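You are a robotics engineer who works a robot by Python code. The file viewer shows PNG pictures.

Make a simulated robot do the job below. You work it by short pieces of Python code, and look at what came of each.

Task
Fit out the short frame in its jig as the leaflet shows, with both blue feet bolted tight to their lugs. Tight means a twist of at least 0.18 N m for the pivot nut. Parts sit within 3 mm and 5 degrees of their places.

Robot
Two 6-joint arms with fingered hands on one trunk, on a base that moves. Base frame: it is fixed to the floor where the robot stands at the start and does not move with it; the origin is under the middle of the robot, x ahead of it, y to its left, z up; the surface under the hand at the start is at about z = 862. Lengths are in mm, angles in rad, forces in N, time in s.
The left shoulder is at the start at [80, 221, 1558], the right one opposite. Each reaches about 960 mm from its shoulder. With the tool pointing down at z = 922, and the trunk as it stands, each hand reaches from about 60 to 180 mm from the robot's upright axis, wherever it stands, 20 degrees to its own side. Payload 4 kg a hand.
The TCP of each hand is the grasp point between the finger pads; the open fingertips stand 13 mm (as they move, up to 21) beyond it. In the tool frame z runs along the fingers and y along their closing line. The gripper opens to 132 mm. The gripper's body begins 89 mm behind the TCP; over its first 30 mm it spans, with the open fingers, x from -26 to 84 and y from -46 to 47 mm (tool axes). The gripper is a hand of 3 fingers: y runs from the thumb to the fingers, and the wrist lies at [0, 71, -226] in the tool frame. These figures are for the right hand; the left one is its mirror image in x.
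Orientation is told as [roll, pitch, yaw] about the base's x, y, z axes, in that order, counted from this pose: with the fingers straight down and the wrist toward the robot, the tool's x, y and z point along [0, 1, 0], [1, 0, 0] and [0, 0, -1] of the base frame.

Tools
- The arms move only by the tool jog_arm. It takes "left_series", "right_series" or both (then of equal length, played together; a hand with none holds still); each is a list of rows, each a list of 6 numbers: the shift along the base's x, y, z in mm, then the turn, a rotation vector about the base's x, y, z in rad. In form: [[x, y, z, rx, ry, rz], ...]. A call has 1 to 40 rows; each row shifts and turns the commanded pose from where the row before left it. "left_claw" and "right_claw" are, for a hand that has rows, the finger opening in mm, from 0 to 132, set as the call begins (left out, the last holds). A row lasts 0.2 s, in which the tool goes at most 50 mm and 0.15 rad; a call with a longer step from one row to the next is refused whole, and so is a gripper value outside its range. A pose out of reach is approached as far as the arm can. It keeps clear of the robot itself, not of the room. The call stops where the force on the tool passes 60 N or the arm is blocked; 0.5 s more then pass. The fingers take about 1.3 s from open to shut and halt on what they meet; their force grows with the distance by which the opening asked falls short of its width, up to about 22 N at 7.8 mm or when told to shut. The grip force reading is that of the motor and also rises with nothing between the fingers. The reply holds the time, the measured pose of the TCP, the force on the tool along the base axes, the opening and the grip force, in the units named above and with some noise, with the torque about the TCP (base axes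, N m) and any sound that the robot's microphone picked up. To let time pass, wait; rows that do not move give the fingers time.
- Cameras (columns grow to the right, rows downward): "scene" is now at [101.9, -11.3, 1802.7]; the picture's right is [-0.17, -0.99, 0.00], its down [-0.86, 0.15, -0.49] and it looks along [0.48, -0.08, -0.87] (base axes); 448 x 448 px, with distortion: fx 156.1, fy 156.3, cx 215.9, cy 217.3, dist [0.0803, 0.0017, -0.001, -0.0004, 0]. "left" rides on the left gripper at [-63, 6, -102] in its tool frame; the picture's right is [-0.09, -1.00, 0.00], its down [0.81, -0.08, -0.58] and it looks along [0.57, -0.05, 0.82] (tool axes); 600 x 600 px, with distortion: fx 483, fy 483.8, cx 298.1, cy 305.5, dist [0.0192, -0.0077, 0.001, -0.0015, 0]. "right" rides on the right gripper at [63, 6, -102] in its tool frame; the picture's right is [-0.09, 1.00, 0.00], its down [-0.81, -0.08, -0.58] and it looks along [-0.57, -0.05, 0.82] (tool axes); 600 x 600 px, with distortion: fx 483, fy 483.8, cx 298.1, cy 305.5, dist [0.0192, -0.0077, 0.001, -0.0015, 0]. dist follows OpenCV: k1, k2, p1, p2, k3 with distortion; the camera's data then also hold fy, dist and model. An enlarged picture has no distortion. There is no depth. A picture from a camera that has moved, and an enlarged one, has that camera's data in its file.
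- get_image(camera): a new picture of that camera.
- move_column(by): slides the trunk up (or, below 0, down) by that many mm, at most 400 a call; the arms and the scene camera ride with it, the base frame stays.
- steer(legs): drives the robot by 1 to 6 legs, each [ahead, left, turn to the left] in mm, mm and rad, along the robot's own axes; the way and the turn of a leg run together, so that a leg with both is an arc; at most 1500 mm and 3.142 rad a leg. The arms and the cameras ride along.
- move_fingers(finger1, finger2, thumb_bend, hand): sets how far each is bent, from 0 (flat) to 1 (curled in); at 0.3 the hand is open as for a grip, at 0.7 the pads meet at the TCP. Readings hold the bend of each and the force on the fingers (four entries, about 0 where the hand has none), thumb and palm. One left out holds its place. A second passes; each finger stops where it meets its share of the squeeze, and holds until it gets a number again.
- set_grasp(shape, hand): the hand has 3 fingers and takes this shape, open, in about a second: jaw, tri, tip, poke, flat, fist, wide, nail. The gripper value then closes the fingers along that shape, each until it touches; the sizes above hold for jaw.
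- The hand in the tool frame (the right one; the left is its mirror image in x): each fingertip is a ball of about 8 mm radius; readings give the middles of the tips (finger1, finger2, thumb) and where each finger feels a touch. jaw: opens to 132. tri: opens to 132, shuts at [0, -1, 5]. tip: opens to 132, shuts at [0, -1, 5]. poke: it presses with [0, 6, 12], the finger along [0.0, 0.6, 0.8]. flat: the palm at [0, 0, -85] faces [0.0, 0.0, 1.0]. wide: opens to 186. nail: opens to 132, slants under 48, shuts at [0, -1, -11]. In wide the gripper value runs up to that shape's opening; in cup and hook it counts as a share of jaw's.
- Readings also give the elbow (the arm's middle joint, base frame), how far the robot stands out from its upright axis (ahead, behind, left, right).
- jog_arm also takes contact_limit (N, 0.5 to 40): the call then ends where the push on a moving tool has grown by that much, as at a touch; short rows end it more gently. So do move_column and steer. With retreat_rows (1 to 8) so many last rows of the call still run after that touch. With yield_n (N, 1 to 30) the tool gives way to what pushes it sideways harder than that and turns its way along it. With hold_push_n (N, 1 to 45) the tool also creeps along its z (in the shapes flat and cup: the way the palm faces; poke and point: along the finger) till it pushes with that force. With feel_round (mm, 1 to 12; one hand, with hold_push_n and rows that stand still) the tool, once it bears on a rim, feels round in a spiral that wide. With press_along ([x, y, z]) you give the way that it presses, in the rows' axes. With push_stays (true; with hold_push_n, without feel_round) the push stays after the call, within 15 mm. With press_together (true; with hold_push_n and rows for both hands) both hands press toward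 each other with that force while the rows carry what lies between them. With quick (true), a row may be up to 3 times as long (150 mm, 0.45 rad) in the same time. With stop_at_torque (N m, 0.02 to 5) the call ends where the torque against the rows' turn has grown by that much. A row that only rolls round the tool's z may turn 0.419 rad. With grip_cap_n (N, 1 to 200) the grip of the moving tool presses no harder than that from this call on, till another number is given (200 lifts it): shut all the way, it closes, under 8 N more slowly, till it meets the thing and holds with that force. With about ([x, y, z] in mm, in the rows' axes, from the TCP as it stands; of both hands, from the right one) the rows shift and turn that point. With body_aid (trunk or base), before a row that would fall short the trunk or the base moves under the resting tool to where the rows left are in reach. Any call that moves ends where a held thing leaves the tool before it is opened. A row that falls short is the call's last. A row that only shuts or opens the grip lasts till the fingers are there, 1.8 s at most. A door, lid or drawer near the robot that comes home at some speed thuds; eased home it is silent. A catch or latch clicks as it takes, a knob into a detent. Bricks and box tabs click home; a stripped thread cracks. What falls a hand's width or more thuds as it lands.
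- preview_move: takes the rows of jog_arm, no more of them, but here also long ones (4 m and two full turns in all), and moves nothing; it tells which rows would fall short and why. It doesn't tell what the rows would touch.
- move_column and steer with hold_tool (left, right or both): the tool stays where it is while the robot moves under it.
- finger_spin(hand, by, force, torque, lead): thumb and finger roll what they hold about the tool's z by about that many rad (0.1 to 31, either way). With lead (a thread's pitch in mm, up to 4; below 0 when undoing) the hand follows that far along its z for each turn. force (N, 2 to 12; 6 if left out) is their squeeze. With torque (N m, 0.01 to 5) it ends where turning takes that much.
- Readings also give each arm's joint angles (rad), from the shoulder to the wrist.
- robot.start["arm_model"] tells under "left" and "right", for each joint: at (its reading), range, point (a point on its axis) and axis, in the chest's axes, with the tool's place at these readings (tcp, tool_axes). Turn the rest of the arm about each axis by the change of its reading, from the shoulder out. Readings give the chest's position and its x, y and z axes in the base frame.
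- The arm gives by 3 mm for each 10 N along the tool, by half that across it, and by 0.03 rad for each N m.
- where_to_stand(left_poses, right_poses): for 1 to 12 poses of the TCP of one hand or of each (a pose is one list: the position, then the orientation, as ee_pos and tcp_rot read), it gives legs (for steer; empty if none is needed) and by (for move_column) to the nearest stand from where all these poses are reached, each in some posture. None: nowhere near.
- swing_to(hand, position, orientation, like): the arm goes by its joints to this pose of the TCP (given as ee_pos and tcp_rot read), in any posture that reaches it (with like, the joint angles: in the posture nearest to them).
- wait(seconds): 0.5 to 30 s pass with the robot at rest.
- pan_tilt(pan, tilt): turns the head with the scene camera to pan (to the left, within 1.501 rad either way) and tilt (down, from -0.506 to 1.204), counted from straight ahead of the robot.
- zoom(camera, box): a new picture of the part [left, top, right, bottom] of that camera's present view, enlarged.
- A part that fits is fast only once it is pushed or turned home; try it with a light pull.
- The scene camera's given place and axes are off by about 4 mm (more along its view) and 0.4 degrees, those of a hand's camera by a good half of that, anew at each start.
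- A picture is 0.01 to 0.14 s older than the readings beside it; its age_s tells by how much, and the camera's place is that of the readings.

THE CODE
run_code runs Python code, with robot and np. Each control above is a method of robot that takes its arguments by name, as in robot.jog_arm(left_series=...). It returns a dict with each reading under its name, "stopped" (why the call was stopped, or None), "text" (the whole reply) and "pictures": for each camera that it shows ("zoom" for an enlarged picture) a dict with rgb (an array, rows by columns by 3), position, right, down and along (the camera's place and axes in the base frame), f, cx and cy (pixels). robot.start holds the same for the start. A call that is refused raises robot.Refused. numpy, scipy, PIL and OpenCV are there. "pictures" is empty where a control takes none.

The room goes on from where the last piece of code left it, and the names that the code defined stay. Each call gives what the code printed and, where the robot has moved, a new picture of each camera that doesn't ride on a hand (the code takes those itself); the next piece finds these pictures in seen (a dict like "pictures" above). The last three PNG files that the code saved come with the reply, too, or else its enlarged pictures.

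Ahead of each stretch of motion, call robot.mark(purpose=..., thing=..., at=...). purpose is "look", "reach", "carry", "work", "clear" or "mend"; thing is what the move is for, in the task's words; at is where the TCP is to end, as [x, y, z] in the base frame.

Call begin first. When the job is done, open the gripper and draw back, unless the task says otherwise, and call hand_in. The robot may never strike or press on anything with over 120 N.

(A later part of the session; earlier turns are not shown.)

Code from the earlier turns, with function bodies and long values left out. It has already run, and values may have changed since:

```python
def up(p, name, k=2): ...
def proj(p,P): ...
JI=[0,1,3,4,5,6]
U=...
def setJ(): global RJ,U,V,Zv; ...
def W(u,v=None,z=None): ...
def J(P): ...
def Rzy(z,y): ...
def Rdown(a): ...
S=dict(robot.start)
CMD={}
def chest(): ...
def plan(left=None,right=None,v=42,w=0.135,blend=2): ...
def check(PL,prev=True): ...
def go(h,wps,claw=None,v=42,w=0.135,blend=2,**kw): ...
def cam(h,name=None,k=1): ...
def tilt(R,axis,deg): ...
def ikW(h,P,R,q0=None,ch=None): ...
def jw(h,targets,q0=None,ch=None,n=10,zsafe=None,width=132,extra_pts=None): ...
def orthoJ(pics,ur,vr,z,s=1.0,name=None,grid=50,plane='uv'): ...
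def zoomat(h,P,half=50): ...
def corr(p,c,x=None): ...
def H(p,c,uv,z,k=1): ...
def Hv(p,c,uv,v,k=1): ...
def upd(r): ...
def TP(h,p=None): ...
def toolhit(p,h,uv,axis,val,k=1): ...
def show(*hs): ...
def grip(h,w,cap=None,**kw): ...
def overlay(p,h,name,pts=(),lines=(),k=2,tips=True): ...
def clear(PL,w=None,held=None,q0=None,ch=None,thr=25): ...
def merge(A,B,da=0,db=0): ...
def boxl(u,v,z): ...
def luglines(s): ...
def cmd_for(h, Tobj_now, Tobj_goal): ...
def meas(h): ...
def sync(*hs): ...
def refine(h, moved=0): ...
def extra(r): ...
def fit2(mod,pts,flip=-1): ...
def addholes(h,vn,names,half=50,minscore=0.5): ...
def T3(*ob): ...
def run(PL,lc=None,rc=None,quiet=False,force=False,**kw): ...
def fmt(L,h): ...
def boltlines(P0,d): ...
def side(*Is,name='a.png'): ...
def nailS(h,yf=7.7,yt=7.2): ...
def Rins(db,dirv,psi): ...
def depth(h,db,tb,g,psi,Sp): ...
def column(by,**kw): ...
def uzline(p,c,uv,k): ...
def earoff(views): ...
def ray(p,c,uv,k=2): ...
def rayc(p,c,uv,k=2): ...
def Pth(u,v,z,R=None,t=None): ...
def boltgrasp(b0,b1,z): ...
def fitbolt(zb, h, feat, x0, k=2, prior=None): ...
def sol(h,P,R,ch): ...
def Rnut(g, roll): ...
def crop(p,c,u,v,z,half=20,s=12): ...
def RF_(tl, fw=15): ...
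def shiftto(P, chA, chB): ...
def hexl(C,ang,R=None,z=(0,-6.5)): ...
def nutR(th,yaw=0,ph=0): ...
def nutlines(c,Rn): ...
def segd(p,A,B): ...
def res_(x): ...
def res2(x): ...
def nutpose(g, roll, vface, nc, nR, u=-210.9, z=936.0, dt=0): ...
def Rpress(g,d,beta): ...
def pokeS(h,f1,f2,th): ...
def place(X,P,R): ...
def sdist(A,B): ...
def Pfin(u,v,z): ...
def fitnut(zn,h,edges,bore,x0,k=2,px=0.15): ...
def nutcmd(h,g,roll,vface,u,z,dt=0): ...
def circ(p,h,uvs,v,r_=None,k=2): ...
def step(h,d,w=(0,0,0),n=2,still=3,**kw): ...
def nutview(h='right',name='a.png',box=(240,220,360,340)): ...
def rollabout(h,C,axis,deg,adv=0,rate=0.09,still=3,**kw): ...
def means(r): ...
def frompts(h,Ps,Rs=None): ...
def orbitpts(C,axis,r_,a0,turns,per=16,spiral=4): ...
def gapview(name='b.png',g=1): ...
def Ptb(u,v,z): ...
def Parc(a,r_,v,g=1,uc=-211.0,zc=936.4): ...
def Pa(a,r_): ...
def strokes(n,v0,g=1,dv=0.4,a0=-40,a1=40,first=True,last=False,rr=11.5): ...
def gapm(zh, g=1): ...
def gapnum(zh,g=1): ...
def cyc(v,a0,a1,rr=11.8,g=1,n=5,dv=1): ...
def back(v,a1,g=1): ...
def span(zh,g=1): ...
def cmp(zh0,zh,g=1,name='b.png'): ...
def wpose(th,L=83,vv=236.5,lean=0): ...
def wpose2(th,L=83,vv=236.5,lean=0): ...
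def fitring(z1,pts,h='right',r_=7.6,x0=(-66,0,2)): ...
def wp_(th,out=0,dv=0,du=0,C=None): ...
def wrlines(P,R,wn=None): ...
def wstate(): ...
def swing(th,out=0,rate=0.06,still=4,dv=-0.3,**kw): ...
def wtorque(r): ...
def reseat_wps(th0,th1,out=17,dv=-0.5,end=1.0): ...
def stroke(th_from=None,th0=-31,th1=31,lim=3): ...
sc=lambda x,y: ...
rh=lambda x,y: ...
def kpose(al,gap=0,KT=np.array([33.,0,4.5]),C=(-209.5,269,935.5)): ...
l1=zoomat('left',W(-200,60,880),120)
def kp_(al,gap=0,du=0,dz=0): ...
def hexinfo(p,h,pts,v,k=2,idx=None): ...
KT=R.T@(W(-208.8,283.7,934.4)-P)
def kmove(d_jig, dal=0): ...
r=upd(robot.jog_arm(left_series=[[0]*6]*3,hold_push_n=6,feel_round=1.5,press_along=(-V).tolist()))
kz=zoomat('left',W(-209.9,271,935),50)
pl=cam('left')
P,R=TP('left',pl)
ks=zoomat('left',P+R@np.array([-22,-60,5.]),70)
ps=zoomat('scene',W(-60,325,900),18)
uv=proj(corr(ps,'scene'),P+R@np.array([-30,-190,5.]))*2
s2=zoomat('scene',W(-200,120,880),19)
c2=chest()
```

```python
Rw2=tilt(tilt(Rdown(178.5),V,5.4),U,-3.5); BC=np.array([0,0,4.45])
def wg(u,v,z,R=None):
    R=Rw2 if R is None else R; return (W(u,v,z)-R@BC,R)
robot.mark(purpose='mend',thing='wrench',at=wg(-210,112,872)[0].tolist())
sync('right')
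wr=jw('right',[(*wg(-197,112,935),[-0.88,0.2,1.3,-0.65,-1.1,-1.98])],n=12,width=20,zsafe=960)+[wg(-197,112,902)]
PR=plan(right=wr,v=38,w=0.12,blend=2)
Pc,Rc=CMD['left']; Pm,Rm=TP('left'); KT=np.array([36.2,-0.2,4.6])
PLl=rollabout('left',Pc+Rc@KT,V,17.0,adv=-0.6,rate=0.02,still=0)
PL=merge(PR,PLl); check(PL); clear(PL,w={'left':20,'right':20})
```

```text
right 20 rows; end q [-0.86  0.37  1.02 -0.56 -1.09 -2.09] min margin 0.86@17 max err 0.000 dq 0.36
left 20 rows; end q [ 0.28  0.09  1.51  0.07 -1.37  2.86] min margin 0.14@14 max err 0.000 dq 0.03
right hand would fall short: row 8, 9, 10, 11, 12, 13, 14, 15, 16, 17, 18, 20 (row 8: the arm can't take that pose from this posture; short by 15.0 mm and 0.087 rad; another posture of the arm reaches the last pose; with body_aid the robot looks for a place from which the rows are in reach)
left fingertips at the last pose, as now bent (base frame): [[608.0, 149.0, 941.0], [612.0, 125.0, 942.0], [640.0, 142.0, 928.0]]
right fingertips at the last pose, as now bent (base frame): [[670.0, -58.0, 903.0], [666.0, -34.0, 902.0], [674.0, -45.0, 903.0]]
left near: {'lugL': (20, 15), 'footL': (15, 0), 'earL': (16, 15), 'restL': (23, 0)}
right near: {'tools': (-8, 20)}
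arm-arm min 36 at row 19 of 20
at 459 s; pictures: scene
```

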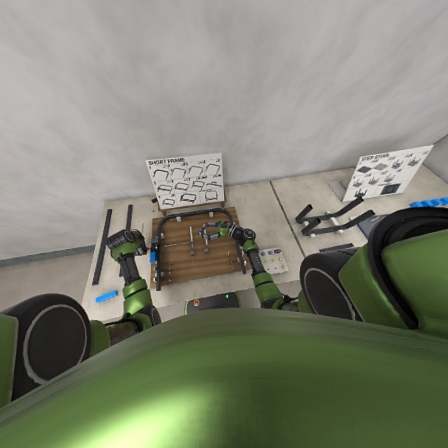

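```python
best=None
for n_,w_,bl in((20,0.12,1),(24,0.1,1),(24,0.09,0.5),(30,0.08,0.5)):
    wr=jw('right',[(*wg(-197,112,935),[-0.88,0.2,1.3,-0.65,-1.1,-1.98])],n=n_,width=20,zsafe=960)+[wg(-197,112,902)]
    PR=plan(right=wr,v=34,w=w_,blend=bl); t=robot.preview_move(right_series=PR['right'][0])['text']; print(n_,w_,len(PR['right'][0]),t[:150])
    if t.startswith('every') and best is None: best=PR
q_=np.array(S['right_joint angles'])
for i in range(len(PR['right'][1])):
    q_,e=ikW('right',PR['right'][1][i],PR['right'][2][i],q_)
    if i%2==0: print(i,J(PR['right'][1][i]).round(0),q_[JI].round(2))
```

```text
20 0.12 20 every row is in reach
right fingertips at the last pose, as now bent (base frame): [[670.0, -58.0, 904.0], [666.0, -34.0, 902.0], [674.0, -45.0, 903.0
24 0.1 23 every row is in reach
right fingertips at the last pose, as now bent (base frame): [[670.0, -58.0, 903.0], [666.0, -34.0, 902.0], [674.0, -45.0, 903.0
24 0.09 25 every row is in reach
right fingertips at the last pose, as now bent (base frame): [[670.0, -58.0, 904.0], [666.0, -34.0, 902.0], [674.0, -45.0, 903.0
30 0.08 28 every row is in reach
right fingertips at the last pose, as now bent (base frame): [[670.0, -58.0, 903.0], [666.0, -35.0, 902.0], [674.0, -45.0, 903.0
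0 [-223.  -26. 1078.] [ 0.   -0.22  1.55 -1.37  0.9  -0.31]
2 [-190.  -16. 1074.] [-0.06 -0.19  1.53 -1.31  0.75 -0.44]
4 [-149.   -5. 1066.] [-0.13 -0.14  1.5  -1.24  0.58 -0.59]
6 [-111.    7. 1055.] [-0.2  -0.09  1.46 -1.17  0.39 -0.75]
8 [ -81.   18. 1041.] [-0.28 -0.04  1.43 -1.1   0.21 -0.91]
10 [ -59.   30. 1024.] [-0.36  0.01  1.39 -1.06  0.03 -1.04]
12 [ -48.   42. 1006.] [-0.43  0.06  1.36 -0.95 -0.15 -1.24]
14 [-44.  57. 993.] [-0.5   0.11  1.33 -0.87 -0.33 -1.4 ]
16 [-46.  79. 991.] [-0.58  0.18  1.31 -0.8  -0.52 -1.56]
18 [-62.  94. 982.] [-0.64  0.23  1.29 -0.74 -0.67 -1.7 ]
20 [-87. 106. 971.] [-0.7   0.27  1.26 -0.68 -0.81 -1.82]
22 [-117.  112.  960.] [-0.75  0.29  1.23 -0.63 -0.93 -1.93]
24 [-150.  113.  948.] [-0.8   0.31  1.2  -0.59 -1.04 -2.03]
26 [-184.  113.  941.] [-0.84  0.33  1.17 -0.55 -1.15 -2.12]
28 [-197.  112.  906.] [-0.86  0.37  1.02 -0.56 -1.09 -2.09]
at 462 s; pictures: scene
```

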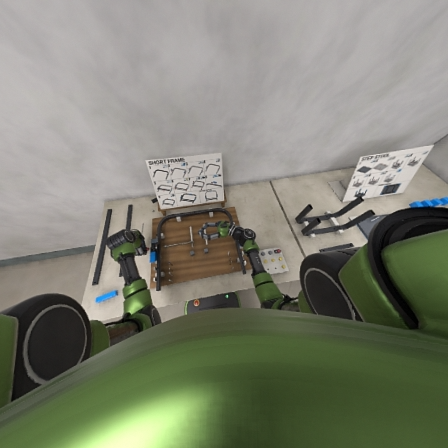

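```python
wr=jw('right',[(*wg(-197,112,935),[-0.88,0.2,1.3,-0.65,-1.1,-1.98])],n=24,width=20,zsafe=960)+[wg(-197,112,902)]
PR=plan(right=wr,v=34,w=0.1,blend=1)
PL=merge(PR,PLl)
r=run(PL,rc=20); print(S['left_touch'])
side(cam('right'),zoomat('left',W(-209.9,271,935),50),name='a.png')
ps=zoomat('scene',W(-60,325,900),18); up(ps,'b.png',2)
```

```text
right J [-197.37  113.75  906.01] err [-0.78  1.48 -0.41] rot err [ 0.06  0.26 -0.06] F [ 0.51  0.01 -0.1 ] T [ 0.03 -0.01 -0.04] w 19.5 g 0.1 [0.0, 0.0, 0.0, 0.1, 0.0, 0.0] q [-0.86  0.36  1.05 -0.56 -1.11 -2.09]
left J [-207.79  303.32  938.01] err [ 1.03  0.71 -0.97] rot err [ 0.08 -0.2  -0.01] F [-1.37  0.85 -1.7 ] T [-0.02  0.02 -0.03] w 19.7 g 17.2 [8.4, 7.2, 0.0, 0.0, 15.5, 0.0] q [ 0.28  0.08  1.54  0.07 -1.37  2.86]
 t 469.3 stopped: None
[[-11.6, 10.8, 4.2], [11.7, 11.7, 4.5], [0.9, -10.8, 4.3]]
at 469 s; pictures: scene, a.png, b.png
```

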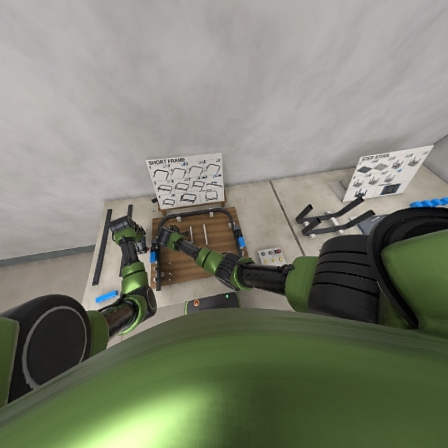

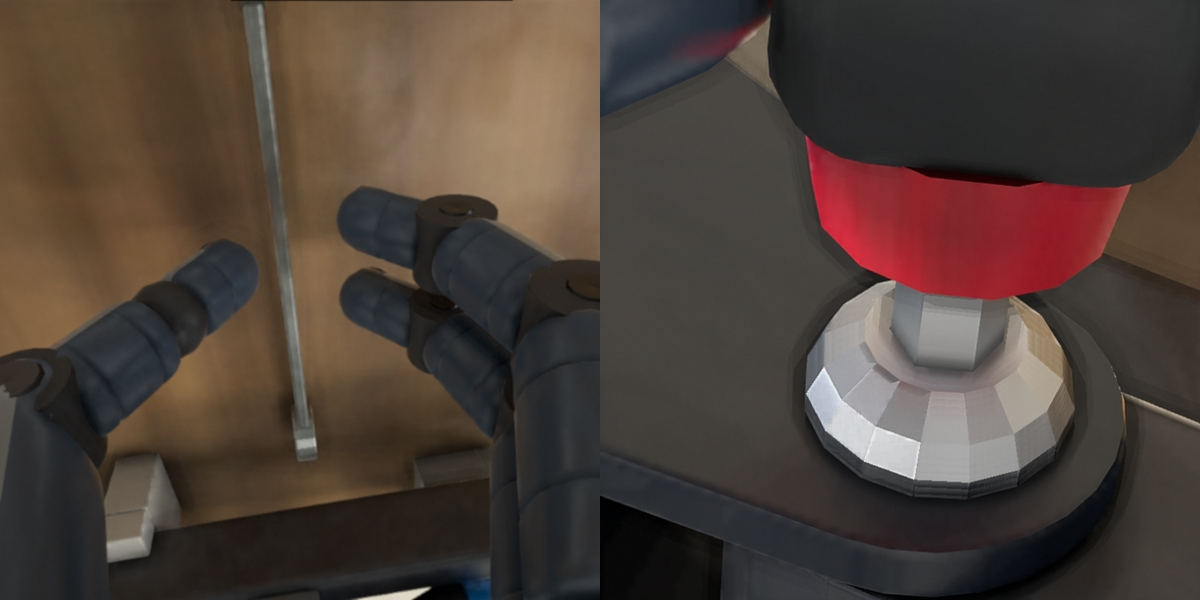

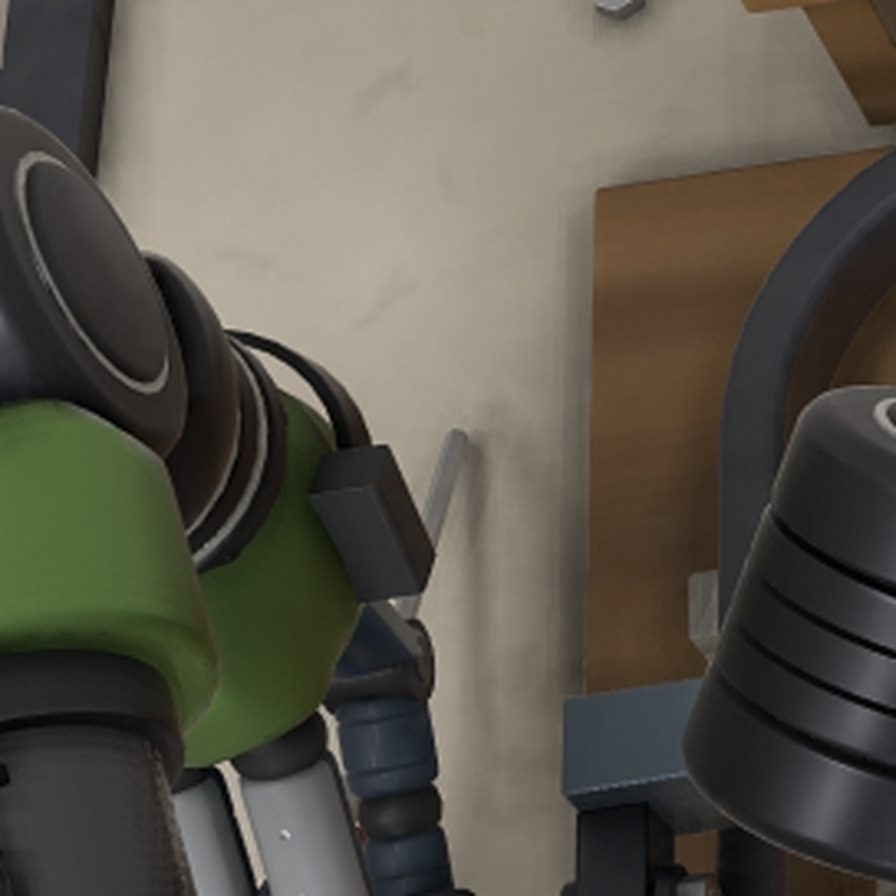

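```python
r=go('right',[wg(-197,112,887.5),wg(-210,112,887.5)],v=5,blend=1)
r=upd(robot.wait(seconds=0.5))
pr=cam('right','a.png')
orthoJ([corr(pr,'right')],(-250,-170),(55,225),873.5,s=6,grid=10,name='b.png')
```

```text
right J [-209.74  112.46  892.04] err [-0.16  0.19  0.12] rot err [ 0.09  0.2  -0.09] F [-0.36  0.27 -0.8 ] T [0.   0.   0.02] w 19.5 g 0.1 [0.0, 0.0, 0.0, 0.0, 0.0, 0.0] q [-0.88  0.34  1.03 -0.57 -1.09 -2.05]
 t 471.1 stopped: None
at 472 s; pictures: scene, a.png, b.png
```

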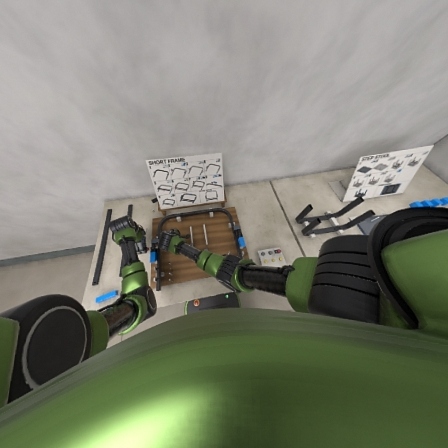

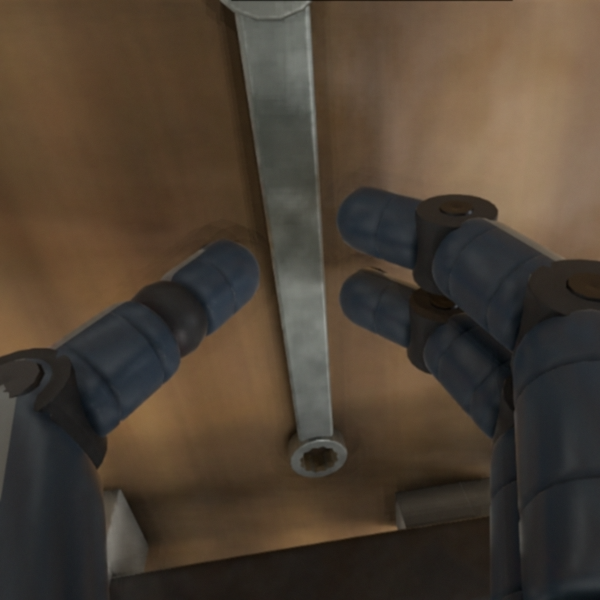

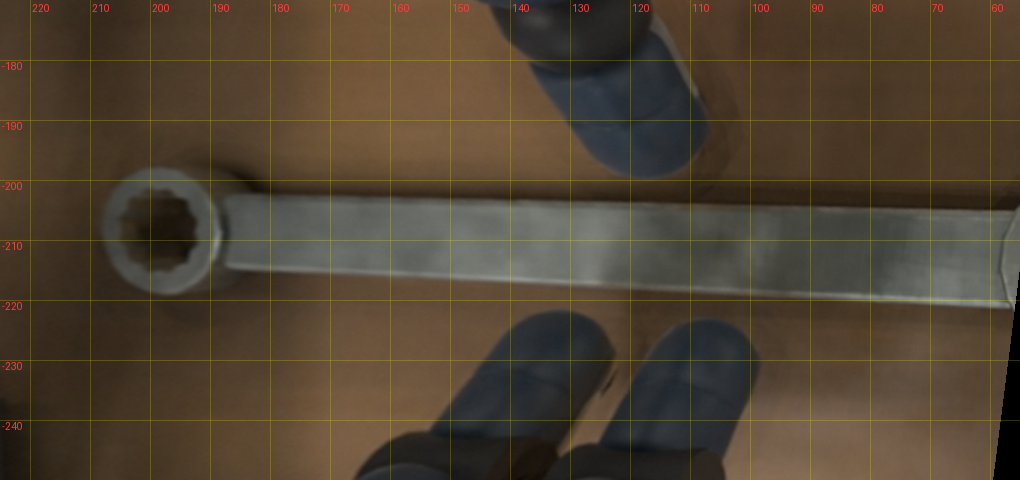

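```python
z1=zoomat('right',W(-208,201,871),50); up(z1,'a.png',1)
l1=zoomat('left',W(-212,70,875),70); up(l1,'b.png',2)
s2=zoomat('scene',W(-210,60,875),10); up(s2,'c.png',2)
```

```text
at 472 s; pictures: a.png, b.png, c.png
```

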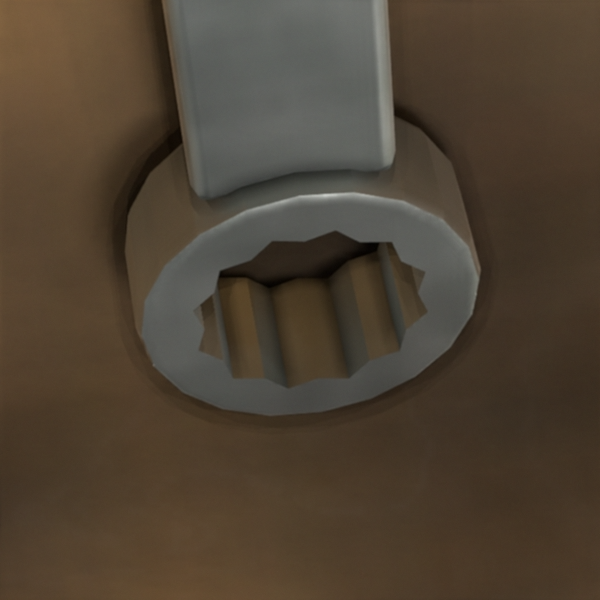

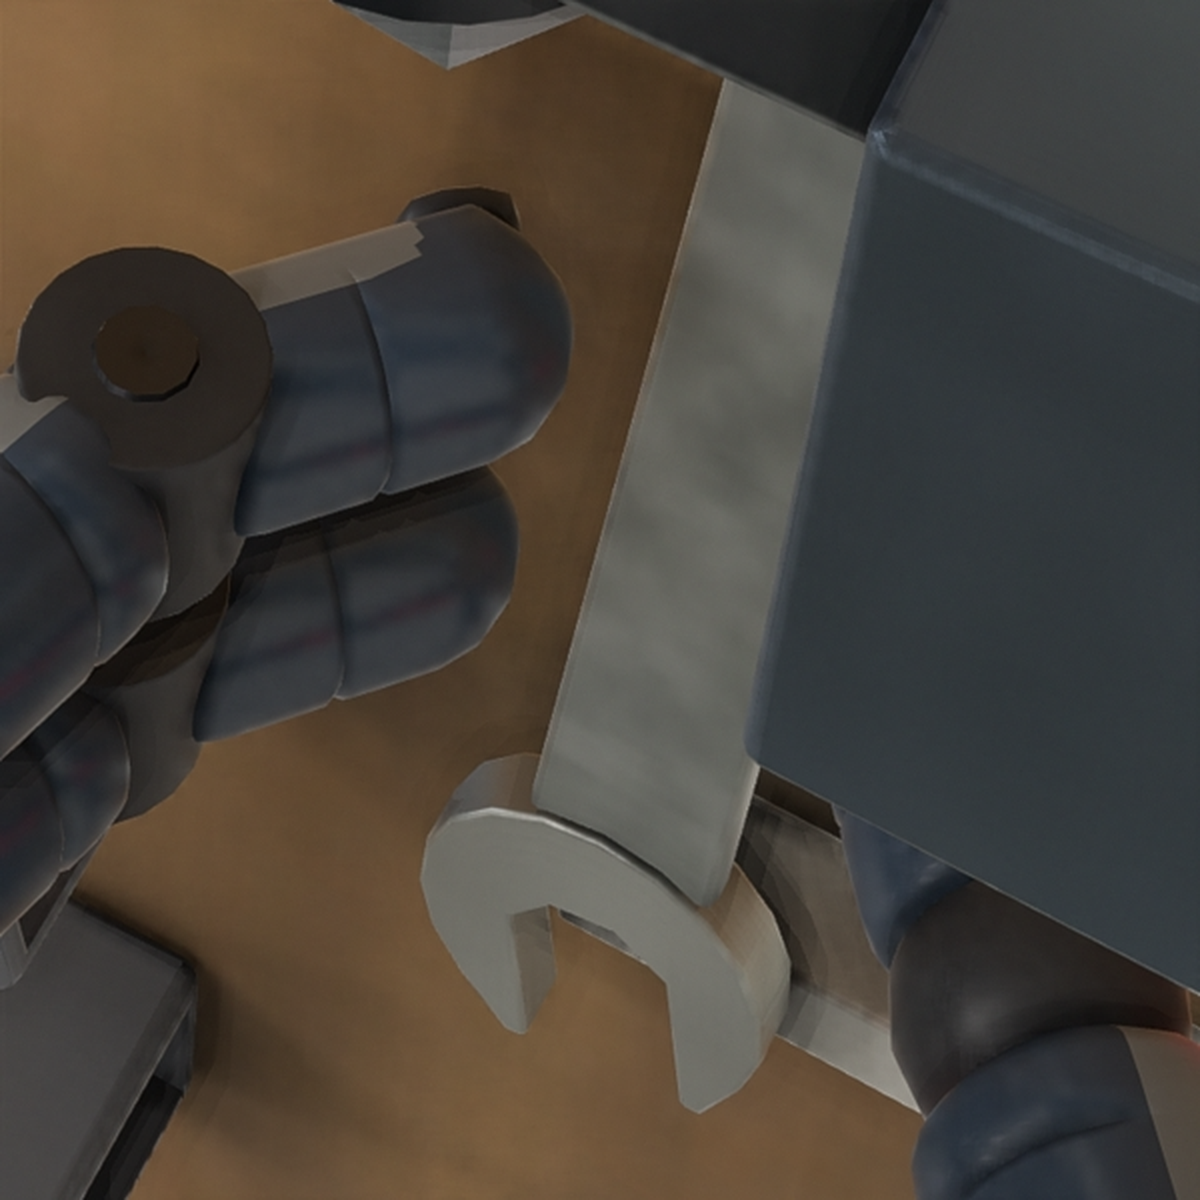

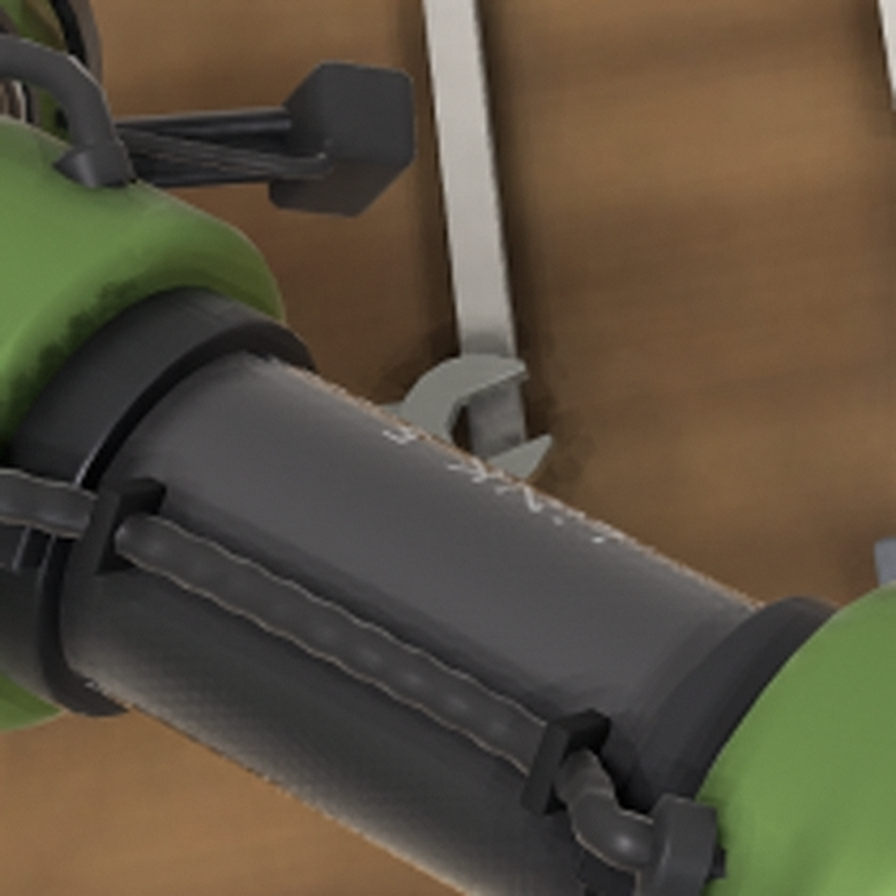

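```python
pts12=[(220,271),(271,241),(335,231),(392,243),(424,271),(426,311),(399,350),(349,378),(287,387),(232,377),(199,348),(195,311)]
P,R=TP('right',z1)
c,x_,n_=fitring(z1,pts12,r_=7.63,x0=(-88,0,15)); n_*=np.sign(-n_[2]); print(c,x_[:3],J(P+R@x_[:3]),(R@n_)@RJ)
print('jaw tip +u',T3((l1,'left',(698,1111),2),(s2,'scene',(526,367),2)))
print('jaw tip -u',T3((l1,'left',(522,1032),2),(s2,'scene',(551,437),2)))
print('shank corners',T3((l1,'left',(533,803),2),(pr,'right',(310,2),1)),T3((l1,'left',(720,895),2),(pr,'right',(233,14),1)))
for zt in(878.5,879.5): print(zt,[H(l1,'left',c,zt,2).round(1)[:2] for c in[(698,1111),(680,1098),(666,980),(552,905),(512,915),(522,1032)]])
```

```text
7.409069769520536 [-91.37  -0.42  15.88] [-208.44  202.51  870.4 ] [-0.03  0.07  1.  ]
jaw tip +u (array([-201.66,   31.49,  878.39]), [0.15, 0.15])
jaw tip -u (array([-216.59,   28.33,  878.27]), [0.08, 0.08])
shank corners (array([-220.5 ,   56.06,  875.55]), [0.86, 0.86]) (array([-204.48,   56.19,  875.01]), [0.34, 0.34])
878.5 [array([-201.5,   31.6]), array([-203.1,   32. ]), array([-206.1,   47.7]), array([-215.9,   49.5]), array([-218.9,   45.1]), array([-216.6,   28.9])]
879.5 [array([-201.3,   33.8]), array([-202.9,   34.2]), array([-205.8,   49.8]), array([-215.6,   51.6]), array([-218.6,   47.2]), array([-216.3,   31.1])]
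at 472 s; pictures: none, as the robot has not moved
```

```python
Rw2=tilt(tilt(Rdown(178.4),V,5.2),U,-3.1)
r=go('right',[wg(-211.3,105,880),wg(-211.3,104,871.5)],claw=22,v=6,blend=0.5)
assert not r['stopped']
P,R=TP('right'); print([J(P+R@np.array(t)).round(1) for t in S['right_fingertips']])
r=grip('right',0,cap=13); print(S['right_touch']); P,R=TP('right'); print([J(P+R@np.array(t)).round(1) for t in S['right_fingertips']])
pr=cam('right','a.png')
```

```text
right J [-211.04  103.49  877.71] err [-0.14 -0.74  1.79] rot err [-0.11 -0.18 -0.07] F [ 0.62 -0.52  3.7 ] T [-0.01 -0.08 -0.02] w 21.1 g 0.1 [0.1, 0.2, 0.1, 0.0, 4.7, 0.1] q [-0.87  0.33  1.   -0.59 -1.04 -2.03]
 t 472.7 stopped: None
[array([-231.1,   91.1,  875.5]), array([-229.9,  115.9,  873.5]), array([-192.9,  102.9,  871.9])]
right J [-209.53  104.45  877.31] err [1.37 0.22 1.38] rot err [-0.02 -0.34 -0.03] F [1.07 0.32 4.2 ] T [-0.01 -0.05  0.02] w 10.6 g 13.2 [6.6, 6.7, 0.0, 0.0, 17.0, 0.1] q [-0.87  0.33  1.   -0.59 -1.04 -2.03]
 t 473.8 stopped: None
   > left_mean force: [-0.01, 0.19, -0.45]
   > right_mean force: [1.36, -0.25, 5.08]
   tips [[11.9, 12.4, 5.0], [-12.3, 11.4, 5.2], [-0.2, -14.0, 2.3]]
[[11.9, 6.6, 4.6], [-11.2, 5.1, 4.6], [-0.5, -8.7, 6.2]]
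[array([-222.6,   92.7,  874. ]), array([-221. ,  116.8,  872.4]), array([-195.8,  104.1,  873.8])]
at 474 s; pictures: scene, a.png
```

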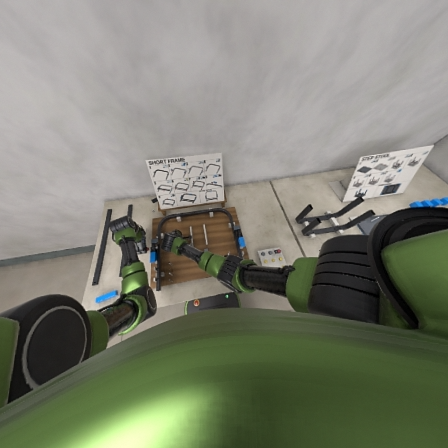

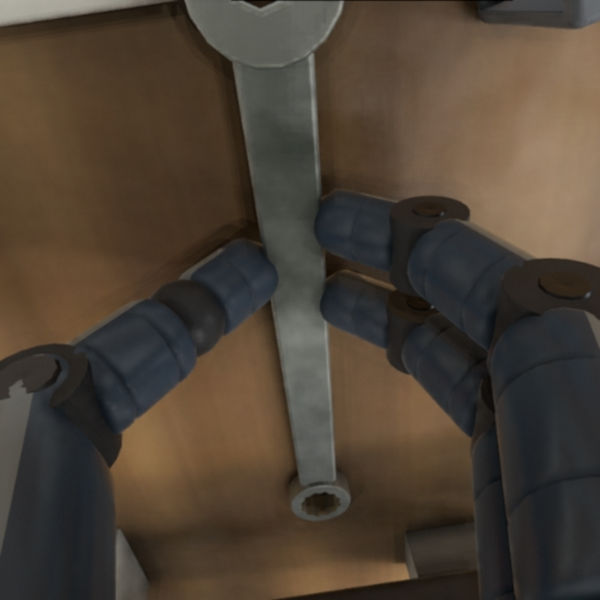

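```python
Rw3=tilt(Rdown(180),V,5.2)
Pc,Rc=CMD['right']
WG=np.array([0,0,6.0])
Pp=W(-203,-18,875.4)-Rw3@WG
r=go('right',[(Pc+Zv*8,Rc),(W(-207,90,895),Rw3),(Pp+Zv*14+V*10,Rw3),(Pp+Zv*5,Rw3)],v=16,blend=1.5)
assert not r['stopped']
print(S['right_touch'],S['right_fingertips']); pr=cam('right','a.png')
r=go('right',[(Pp-Zv*2,Rw3)],v=1.5,blend=0,contact_limit=1.5)
print(S['right_touch'],S['right_fingertips']); pr=cam('right','b.png')
```

```text
right J [-202.03  -18.31  885.36] err [ 0.42 -0.31 -1.02] rot err [-0.28 -0.23  0.08] F [-0.06  0.21 -0.1 ] T [-0.02 -0.01 -0.04] w 10.5 g 12.9 [6.5, 6.7, 0.0, 0.0, 13.3, 0.0] q [-0.64  0.05  1.41 -0.43 -0.98 -2.36]
 t 476.4 stopped: None
[[11.9, 7.3, 5.0], [-11.2, 5.9, 5.4], [0.4, -7.2, 3.2]] [[11.9, 12.4, 5.0], [-12.3, 11.4, 5.2], [-0.2, -14.0, 2.3]]
right J [-202.86  -17.82  879.98] err [-0.4   0.18  0.6 ] rot err [0.35 0.05 0.09] F [-1.49  0.16  0.9 ] T [-0.05 -0.01  0.04] w 10.5 g 12.7 [6.7, 6.9, 0.1, 0.0, 13.3, 0.0] q [-0.63  0.06  1.38 -0.41 -0.96 -2.35]
 t 477.7 stopped: None
[[12.4, 7.4, 5.6], [-10.8, 6.8, 4.8], [0.4, -8.1, 4.2]] [[11.9, 12.4, 5.0], [-12.3, 11.4, 5.2], [-0.2, -14.0, 2.3]]
at 478 s; pictures: scene, a.png, b.png
```

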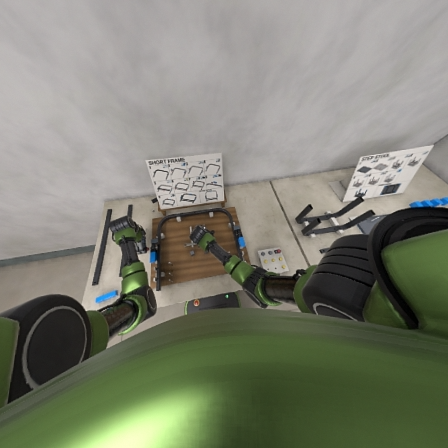

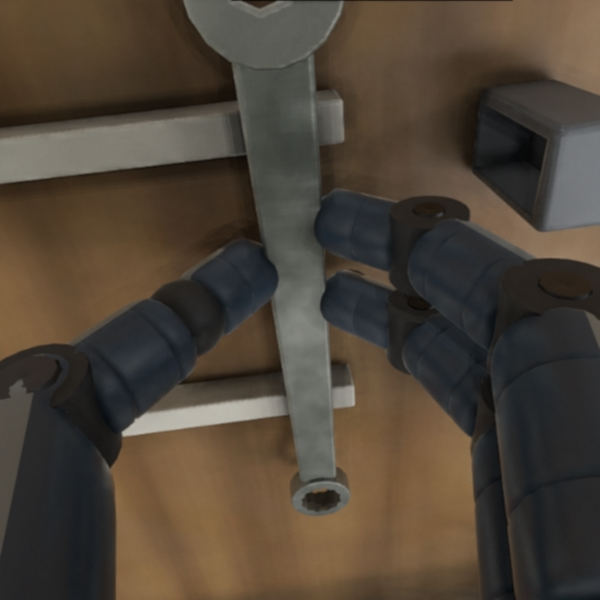

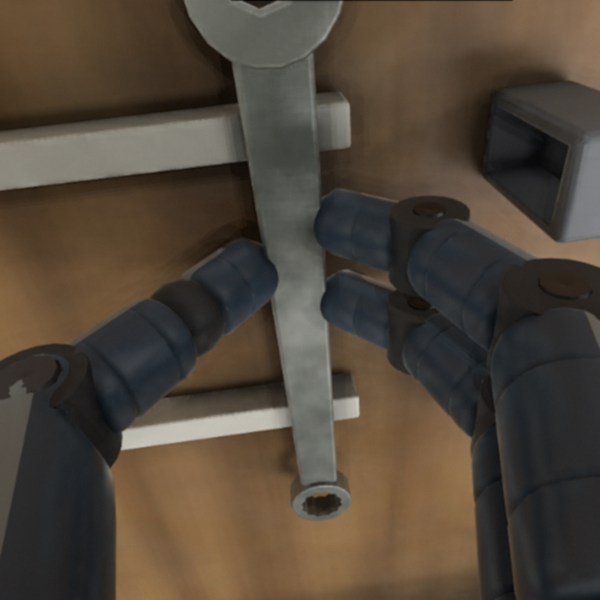

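```python
P,R=TP('right')
z1=zoomat('right',P+R@np.array([-98,0,3.]),50); up(z1,'a.png',1)
z3=zoomat('right',P+R@np.array([0,0,4.]),75); up(z3,'b.png',1)
l1=zoomat('left',P,30); up(l1,'c.png',2)
```

```text
at 478 s; pictures: a.png, b.png, c.png
```

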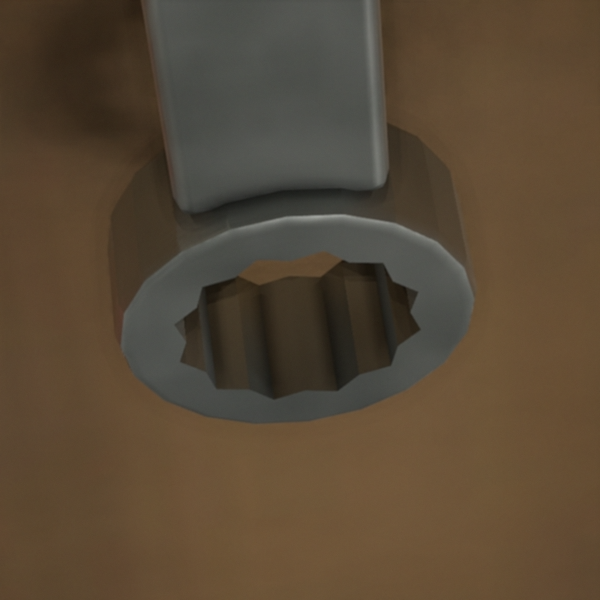

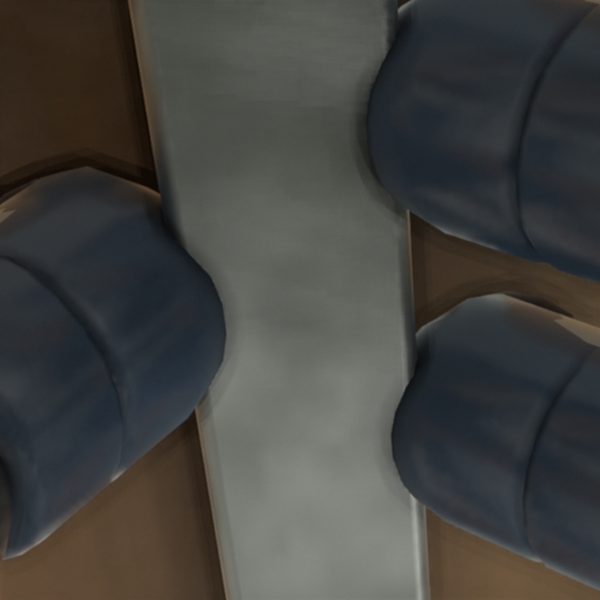

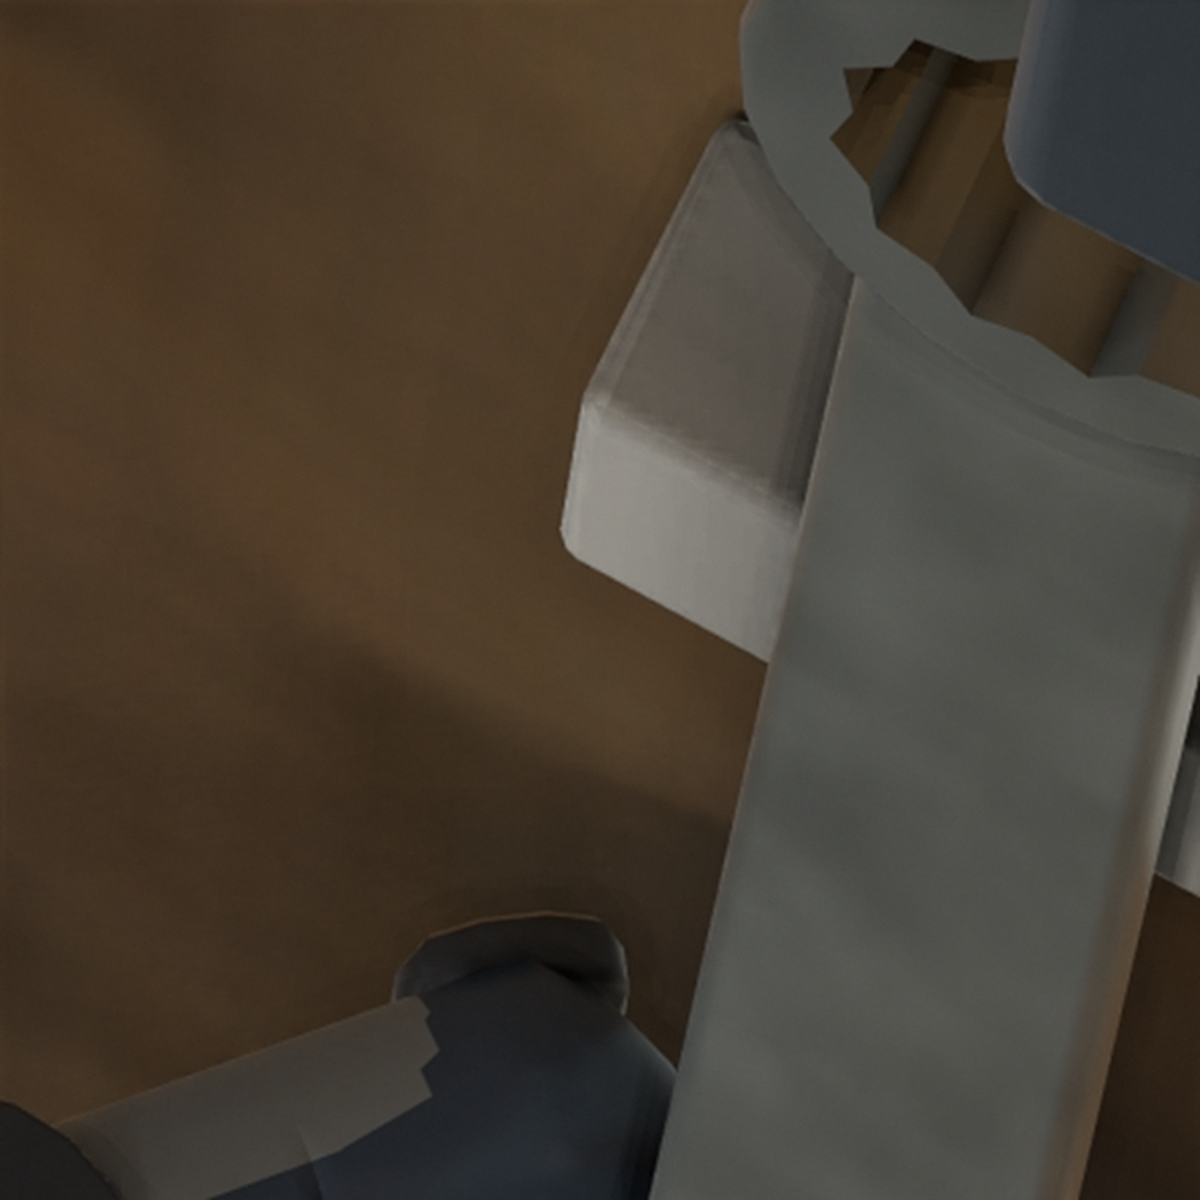

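```python
pts12=[(202,287),(256,261),(322,250),(382,263),(419,293),(420,330),(391,366),(337,391),(273,399),(216,389),(179,361),(174,323)]
P,R=TP('right',z1)
for r_ in(7.6,7.63,7.66):
    c,x_,n_=fitring(z1,pts12,r_=r_,x0=(-98,0,2)); n_*=np.sign(-n_[2]); print(round(c,1),x_[:3],J(P+R@x_[:3]),n_,(R@n_)@RJ)
pr=cam('right'); print([toolhit(pr,'right',c,2,zt).round(1) for c in[(183,0),(344,0),(268,68)] for zt in(2,4)])
```

```text
4.6 [-96.38  -0.29   0.6 ] [-202.78   78.56  879.95] [-0.01  0.08 -1.  ] [0.01 0.   1.  ]
4.6 [-97.01  -0.31   1.  ] [-202.79   79.19  879.56] [-0.01  0.08 -1.  ] [0.01 0.   1.  ]
4.6 [-97.64  -0.34   1.4 ] [-202.81   79.82  879.16] [-0.01  0.08 -1.  ] [0.01 0.   1.  ]
[array([ 58.8, -14.9,   2. ]), array([ 58.7, -15.3,   4. ]), array([56.2, 13.8,  2. ]), array([56.1, 13.9,  4. ]), array([46.5, -1.2,  2. ]), array([46.2, -1.3,  4. ])]
at 478 s; pictures: none, as the robot has not moved
```

```python
n1=zoomat('left',W(-209.5,236,940),50); n2=zoomat('scene',W(-209.5,236,936),4); n3=zoomat('right',W(-209.5,233,936),50)
side(n1,n2,n3,name='a.png')
```

```text
at 478 s; pictures: a.png
```

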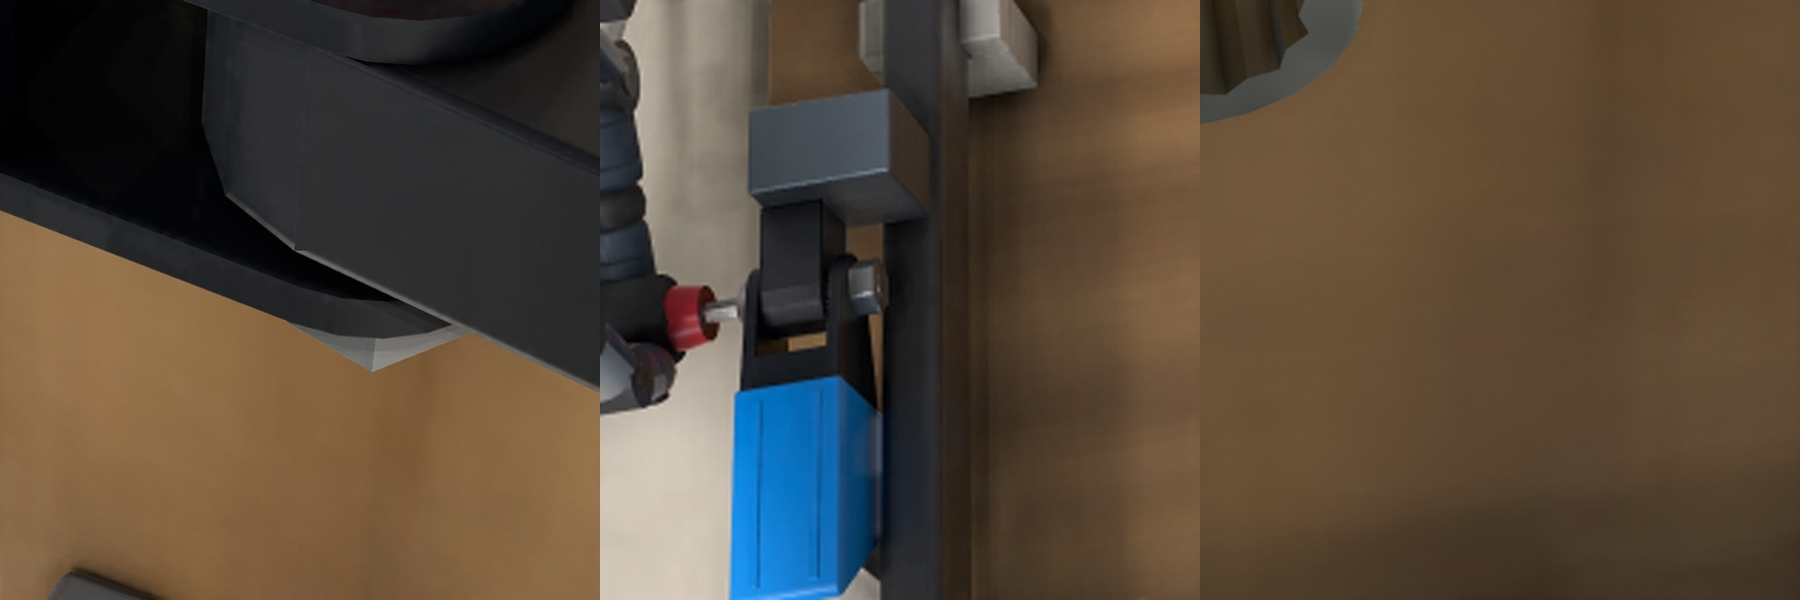

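```python
for vv in(232.5,233.5,234.5): X=Hv(n1,'left',(372,371),vv); d=X-[-209.6,0,935.2]; print(X,np.hypot(d[0],d[2]),np.degrees(np.arctan2(d[0],d[2])))
Pl,Rl=TP('left'); print('key tip',J(Pl+Rl@KT))
WN=np.array([66.4,-1.4,4.2]); nW=np.array([0.005,-0.08,1.]); nW/=np.linalg.norm(nW); eW=np.array([1,-0.002,0]); eW=eW-nW*(eW@nW); eW/=np.linalg.norm(eW)
RWF=np.array([eW,np.cross(nW,eW),nW]).T
JD=RWF@np.array([np.cos(np.radians(15)),-np.sin(np.radians(15)),0]); JN=np.cross(nW,JD)
CN=np.array([-209.5,236.0,935.3])
def wp_(th,out=0,dv=0,du=0,C=None):
    C=CN if C is None else C
    R=tilt(Rzy([0,1,0],[-1,0,0]),V,th)@RWF.T; return W(C[0]+du,C[1]+dv,C[2])-R@(WN+JD*out),R
WRP=np.array([[x,y,5] for x in(-108,-70,-30,10,48,78) for y in(-12,12)],float)
for th in(-45,-31,-14,0,31): print(th,J(wp_(th)[0]).round(0),[s for s in sol('right',*wp_(th),chest()) if abs(s[3])<2.4])
```

```text
[-207.39  232.5   940.87] 6.0909128250549145 21.317448415104177
[-207.12  233.5   941.56] 6.824334587519974 21.338990742010964
[-206.85  234.5   942.24] 7.557757127465956 21.356352034778325
key tip [-209.86  266.93  934.  ]
-45 [-257.  231.  982.] []
-31 [-244.  231.  992.] [[-0.72, 0.32, 0.49, -0.33, 1.1, -1.77, 'm0.45']]
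-14 [-226.  231.  999.] [[-0.7, 0.25, 0.69, -0.37, 0.81, -1.46, 'm0.65']]
0 [-210.  231. 1002.] [[-0.68, 0.25, 0.76, -0.49, 0.62, -1.16, 'm0.72']]
31 [-176.  231.  993.] [[-0.62, 0.33, 0.7, -1.09, 0.44, -0.19, 'm0.67'], [-0.62, 0.33, 0.7, 2.05, -0.44, 2.95, 'm0.05']]
at 478 s; pictures: none, as the robot has not moved
```

```python
robot.mark(purpose='carry',thing='wrench',at=wp_(-20,0)[0].tolist())
Pc,Rc=CMD['right']; P1_=Pc+Zv*65
qa,_=ikW('right',P1_,Rc,np.array(S['right_joint angles']))
Pt,Rt=wp_(-20,20,-0.5)
ok=False
for n_,w_,bl in((20,0.12,1.5),(24,0.11,1),(24,0.09,0.5),(30,0.08,0.5)):
    wr=[(Pc+Zv*12,Rc),(P1_,Rc)]+jw('right',[(Pt+RJ@np.array([0,-35,15.]),Rt,[-0.65,0.2,0.9,-0.4,0.9,-1.5])],q0=qa,n=n_,width=20,zsafe=965,extra_pts=WRP)+[(Pt,Rt)]
    PR=plan(right=wr,v=32,w=w_,blend=bl); t=robot.preview_move(right_series=PR['right'][0])['text']; print(n_,w_,len(PR['right'][0]),t[:150])
    if t.startswith('every'): ok=True; break
clear(PR,w={'right':14,'left':20},held={'right':np.c_[WRP,np.full(len(WRP),4)]})
for i in range(0,len(PR['right'][1]),2):
    P,R=PR['right'][1][i],PR['right'][2][i]; print(i,J(P).round(0),J(P+R@WN).round(0),J(P+R@WRP[0]).round(0))
```

```text
20 0.12 21 every row is in reach
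right fingertips at the last pose, as now bent (base frame): [[595.0, 65.0, 998.0], [587.0, 64.0, 1020.0], [615.0, 69.0, 1018.0]
right near: {'table': (13, 0), 'board': (2, 0), 'legL': (10, 21), 'boxL': (16, 20), 'lugL': (4, 21), 'tools': (-10, 0), 'footL': (5, 21), 'earL': (0, 21), 'restL': (15, 21)}
arm-arm min 4 at row 15 of 21
0 [-202.  -18.  880.] [-201.  -84.  875.] [-191.   90.  874.]
2 [-202.  -18.  917.] [-201.  -84.  912.] [-191.   90.  911.]
4 [-180.    5.  951.] [-179.  -61.  941.] [-168.  113.  955.]
6 [-142.   46.  972.] [-139.  -17.  953.] [-132.  152.  995.]
8 [-111.   90.  999.] [-103.   31.  969.] [-106.  190. 1040.]
10 [ -96.  131. 1018.] [-83.  79. 978.] [-100.  221. 1078.]
12 [-102.  165. 1028.] [-83. 123. 980.] [-117.  241. 1105.]
14 [-125.  190. 1036.] [-100.  161.  981.] [-148.  248. 1125.]
16 [-165.  202. 1033.] [-139.  186.  974.] [-193.  240. 1131.]
18 [-218.  200. 1027.] [-193.  197.  966.] [-246.  216. 1131.]
20 [-245.  221. 1018.] [-221.  226.  956.] [-270.  227. 1123.]
at 478 s; pictures: scene
```

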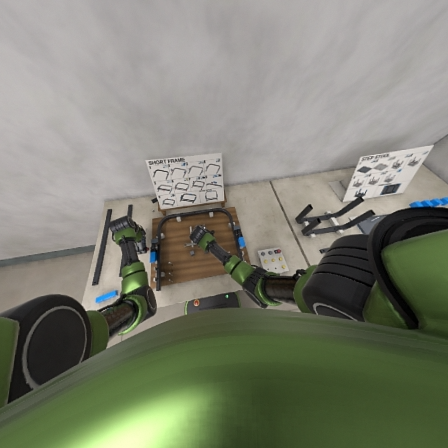

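```python
HW={'right':np.c_[WRP,np.full(len(WRP),4)]}
Pt,Rt=wp_(-20,19,-0.5)
for n_,w_,bl in((20,0.12,1.5),(24,0.11,1),(24,0.09,0.5),(30,0.08,0.5)):
    wr=[(Pc+Zv*12,Rc),(P1_,Rc)]+jw('right',[(Pt+RJ@np.array([0,-85,10.]),Rt,[-0.55,0.2,0.9,-0.4,0.9,-1.5])],q0=qa,n=n_,width=20,zsafe=960,extra_pts=WRP)+[(Pt-V*8,Rt),(Pt,Rt)]
    PR=plan(right=wr,v=32,w=w_,blend=bl); t=robot.preview_move(right_series=PR['right'][0])['text']; print(n_,w_,len(PR['right'][0]),t[:150])
    if t.startswith('every'): break
clear(PR,w={'right':14,'left':20},held=HW)
sv=dict(CMD); CMD['right']=(Pt,Rt); qe,_=ikW('right',Pt,Rt,np.array([-0.7,0.25,0,0.69,-0.37,0.81,-1.46]))
for out in(0,18):
    CMD['right']=wp_(-31,out); Ps_=plan(right=[wp_(t,out) for t in range(-25,32,7)],v=20,blend=0); clear(Ps_,w={'right':14,'left':20},held=HW,q0={'right':qe})
CMD.update(sv)
Pl,Rl=TP('left'); Wc=Pl+Rl@np.array([0,71,-226.]); print(J(Wc))
ps=zoomat('scene',Wc,30); overlay(ps,'scene','a.png',pts=[Wc,Wc-V*50,Wc-V*70],k=2)
```

```text
20 0.12 22 every row is in reach
right fingertips at the last pose, as now bent (base frame): [[595.0, 65.0, 997.0], [587.0, 64.0, 1020.0], [615.0, 69.0, 1018.0]
right near: {'table': (13, 0), 'board': (2, 0), 'legL': (9, 22), 'boxL': (15, 22), 'lugL': (4, 22), 'tools': (-10, 0), 'footL': (5, 22), 'earL': (0, 22), 'restL': (15, 22)}
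arm-arm min 21 at row 22 of 22
right near: {'legL': (-4, 0), 'boxL': (0, 9), 'lugL': (4, 1), 'tools': (-6, 0), 'footL': (4, 0), 'earL': (-1, 6), 'restL': (11, 6)}
arm-arm min 21 at row 7 of 9
right near: {'legL': (4, 0), 'boxL': (1, 9), 'lugL': (4, 1), 'tools': (7, 0), 'footL': (3, 0), 'earL': (-1, 1), 'restL': (12, 0)}
arm-arm min 15 at row 5 of 9
[-174.34  304.33 1172.52]
at 478 s; pictures: scene, a.png
```

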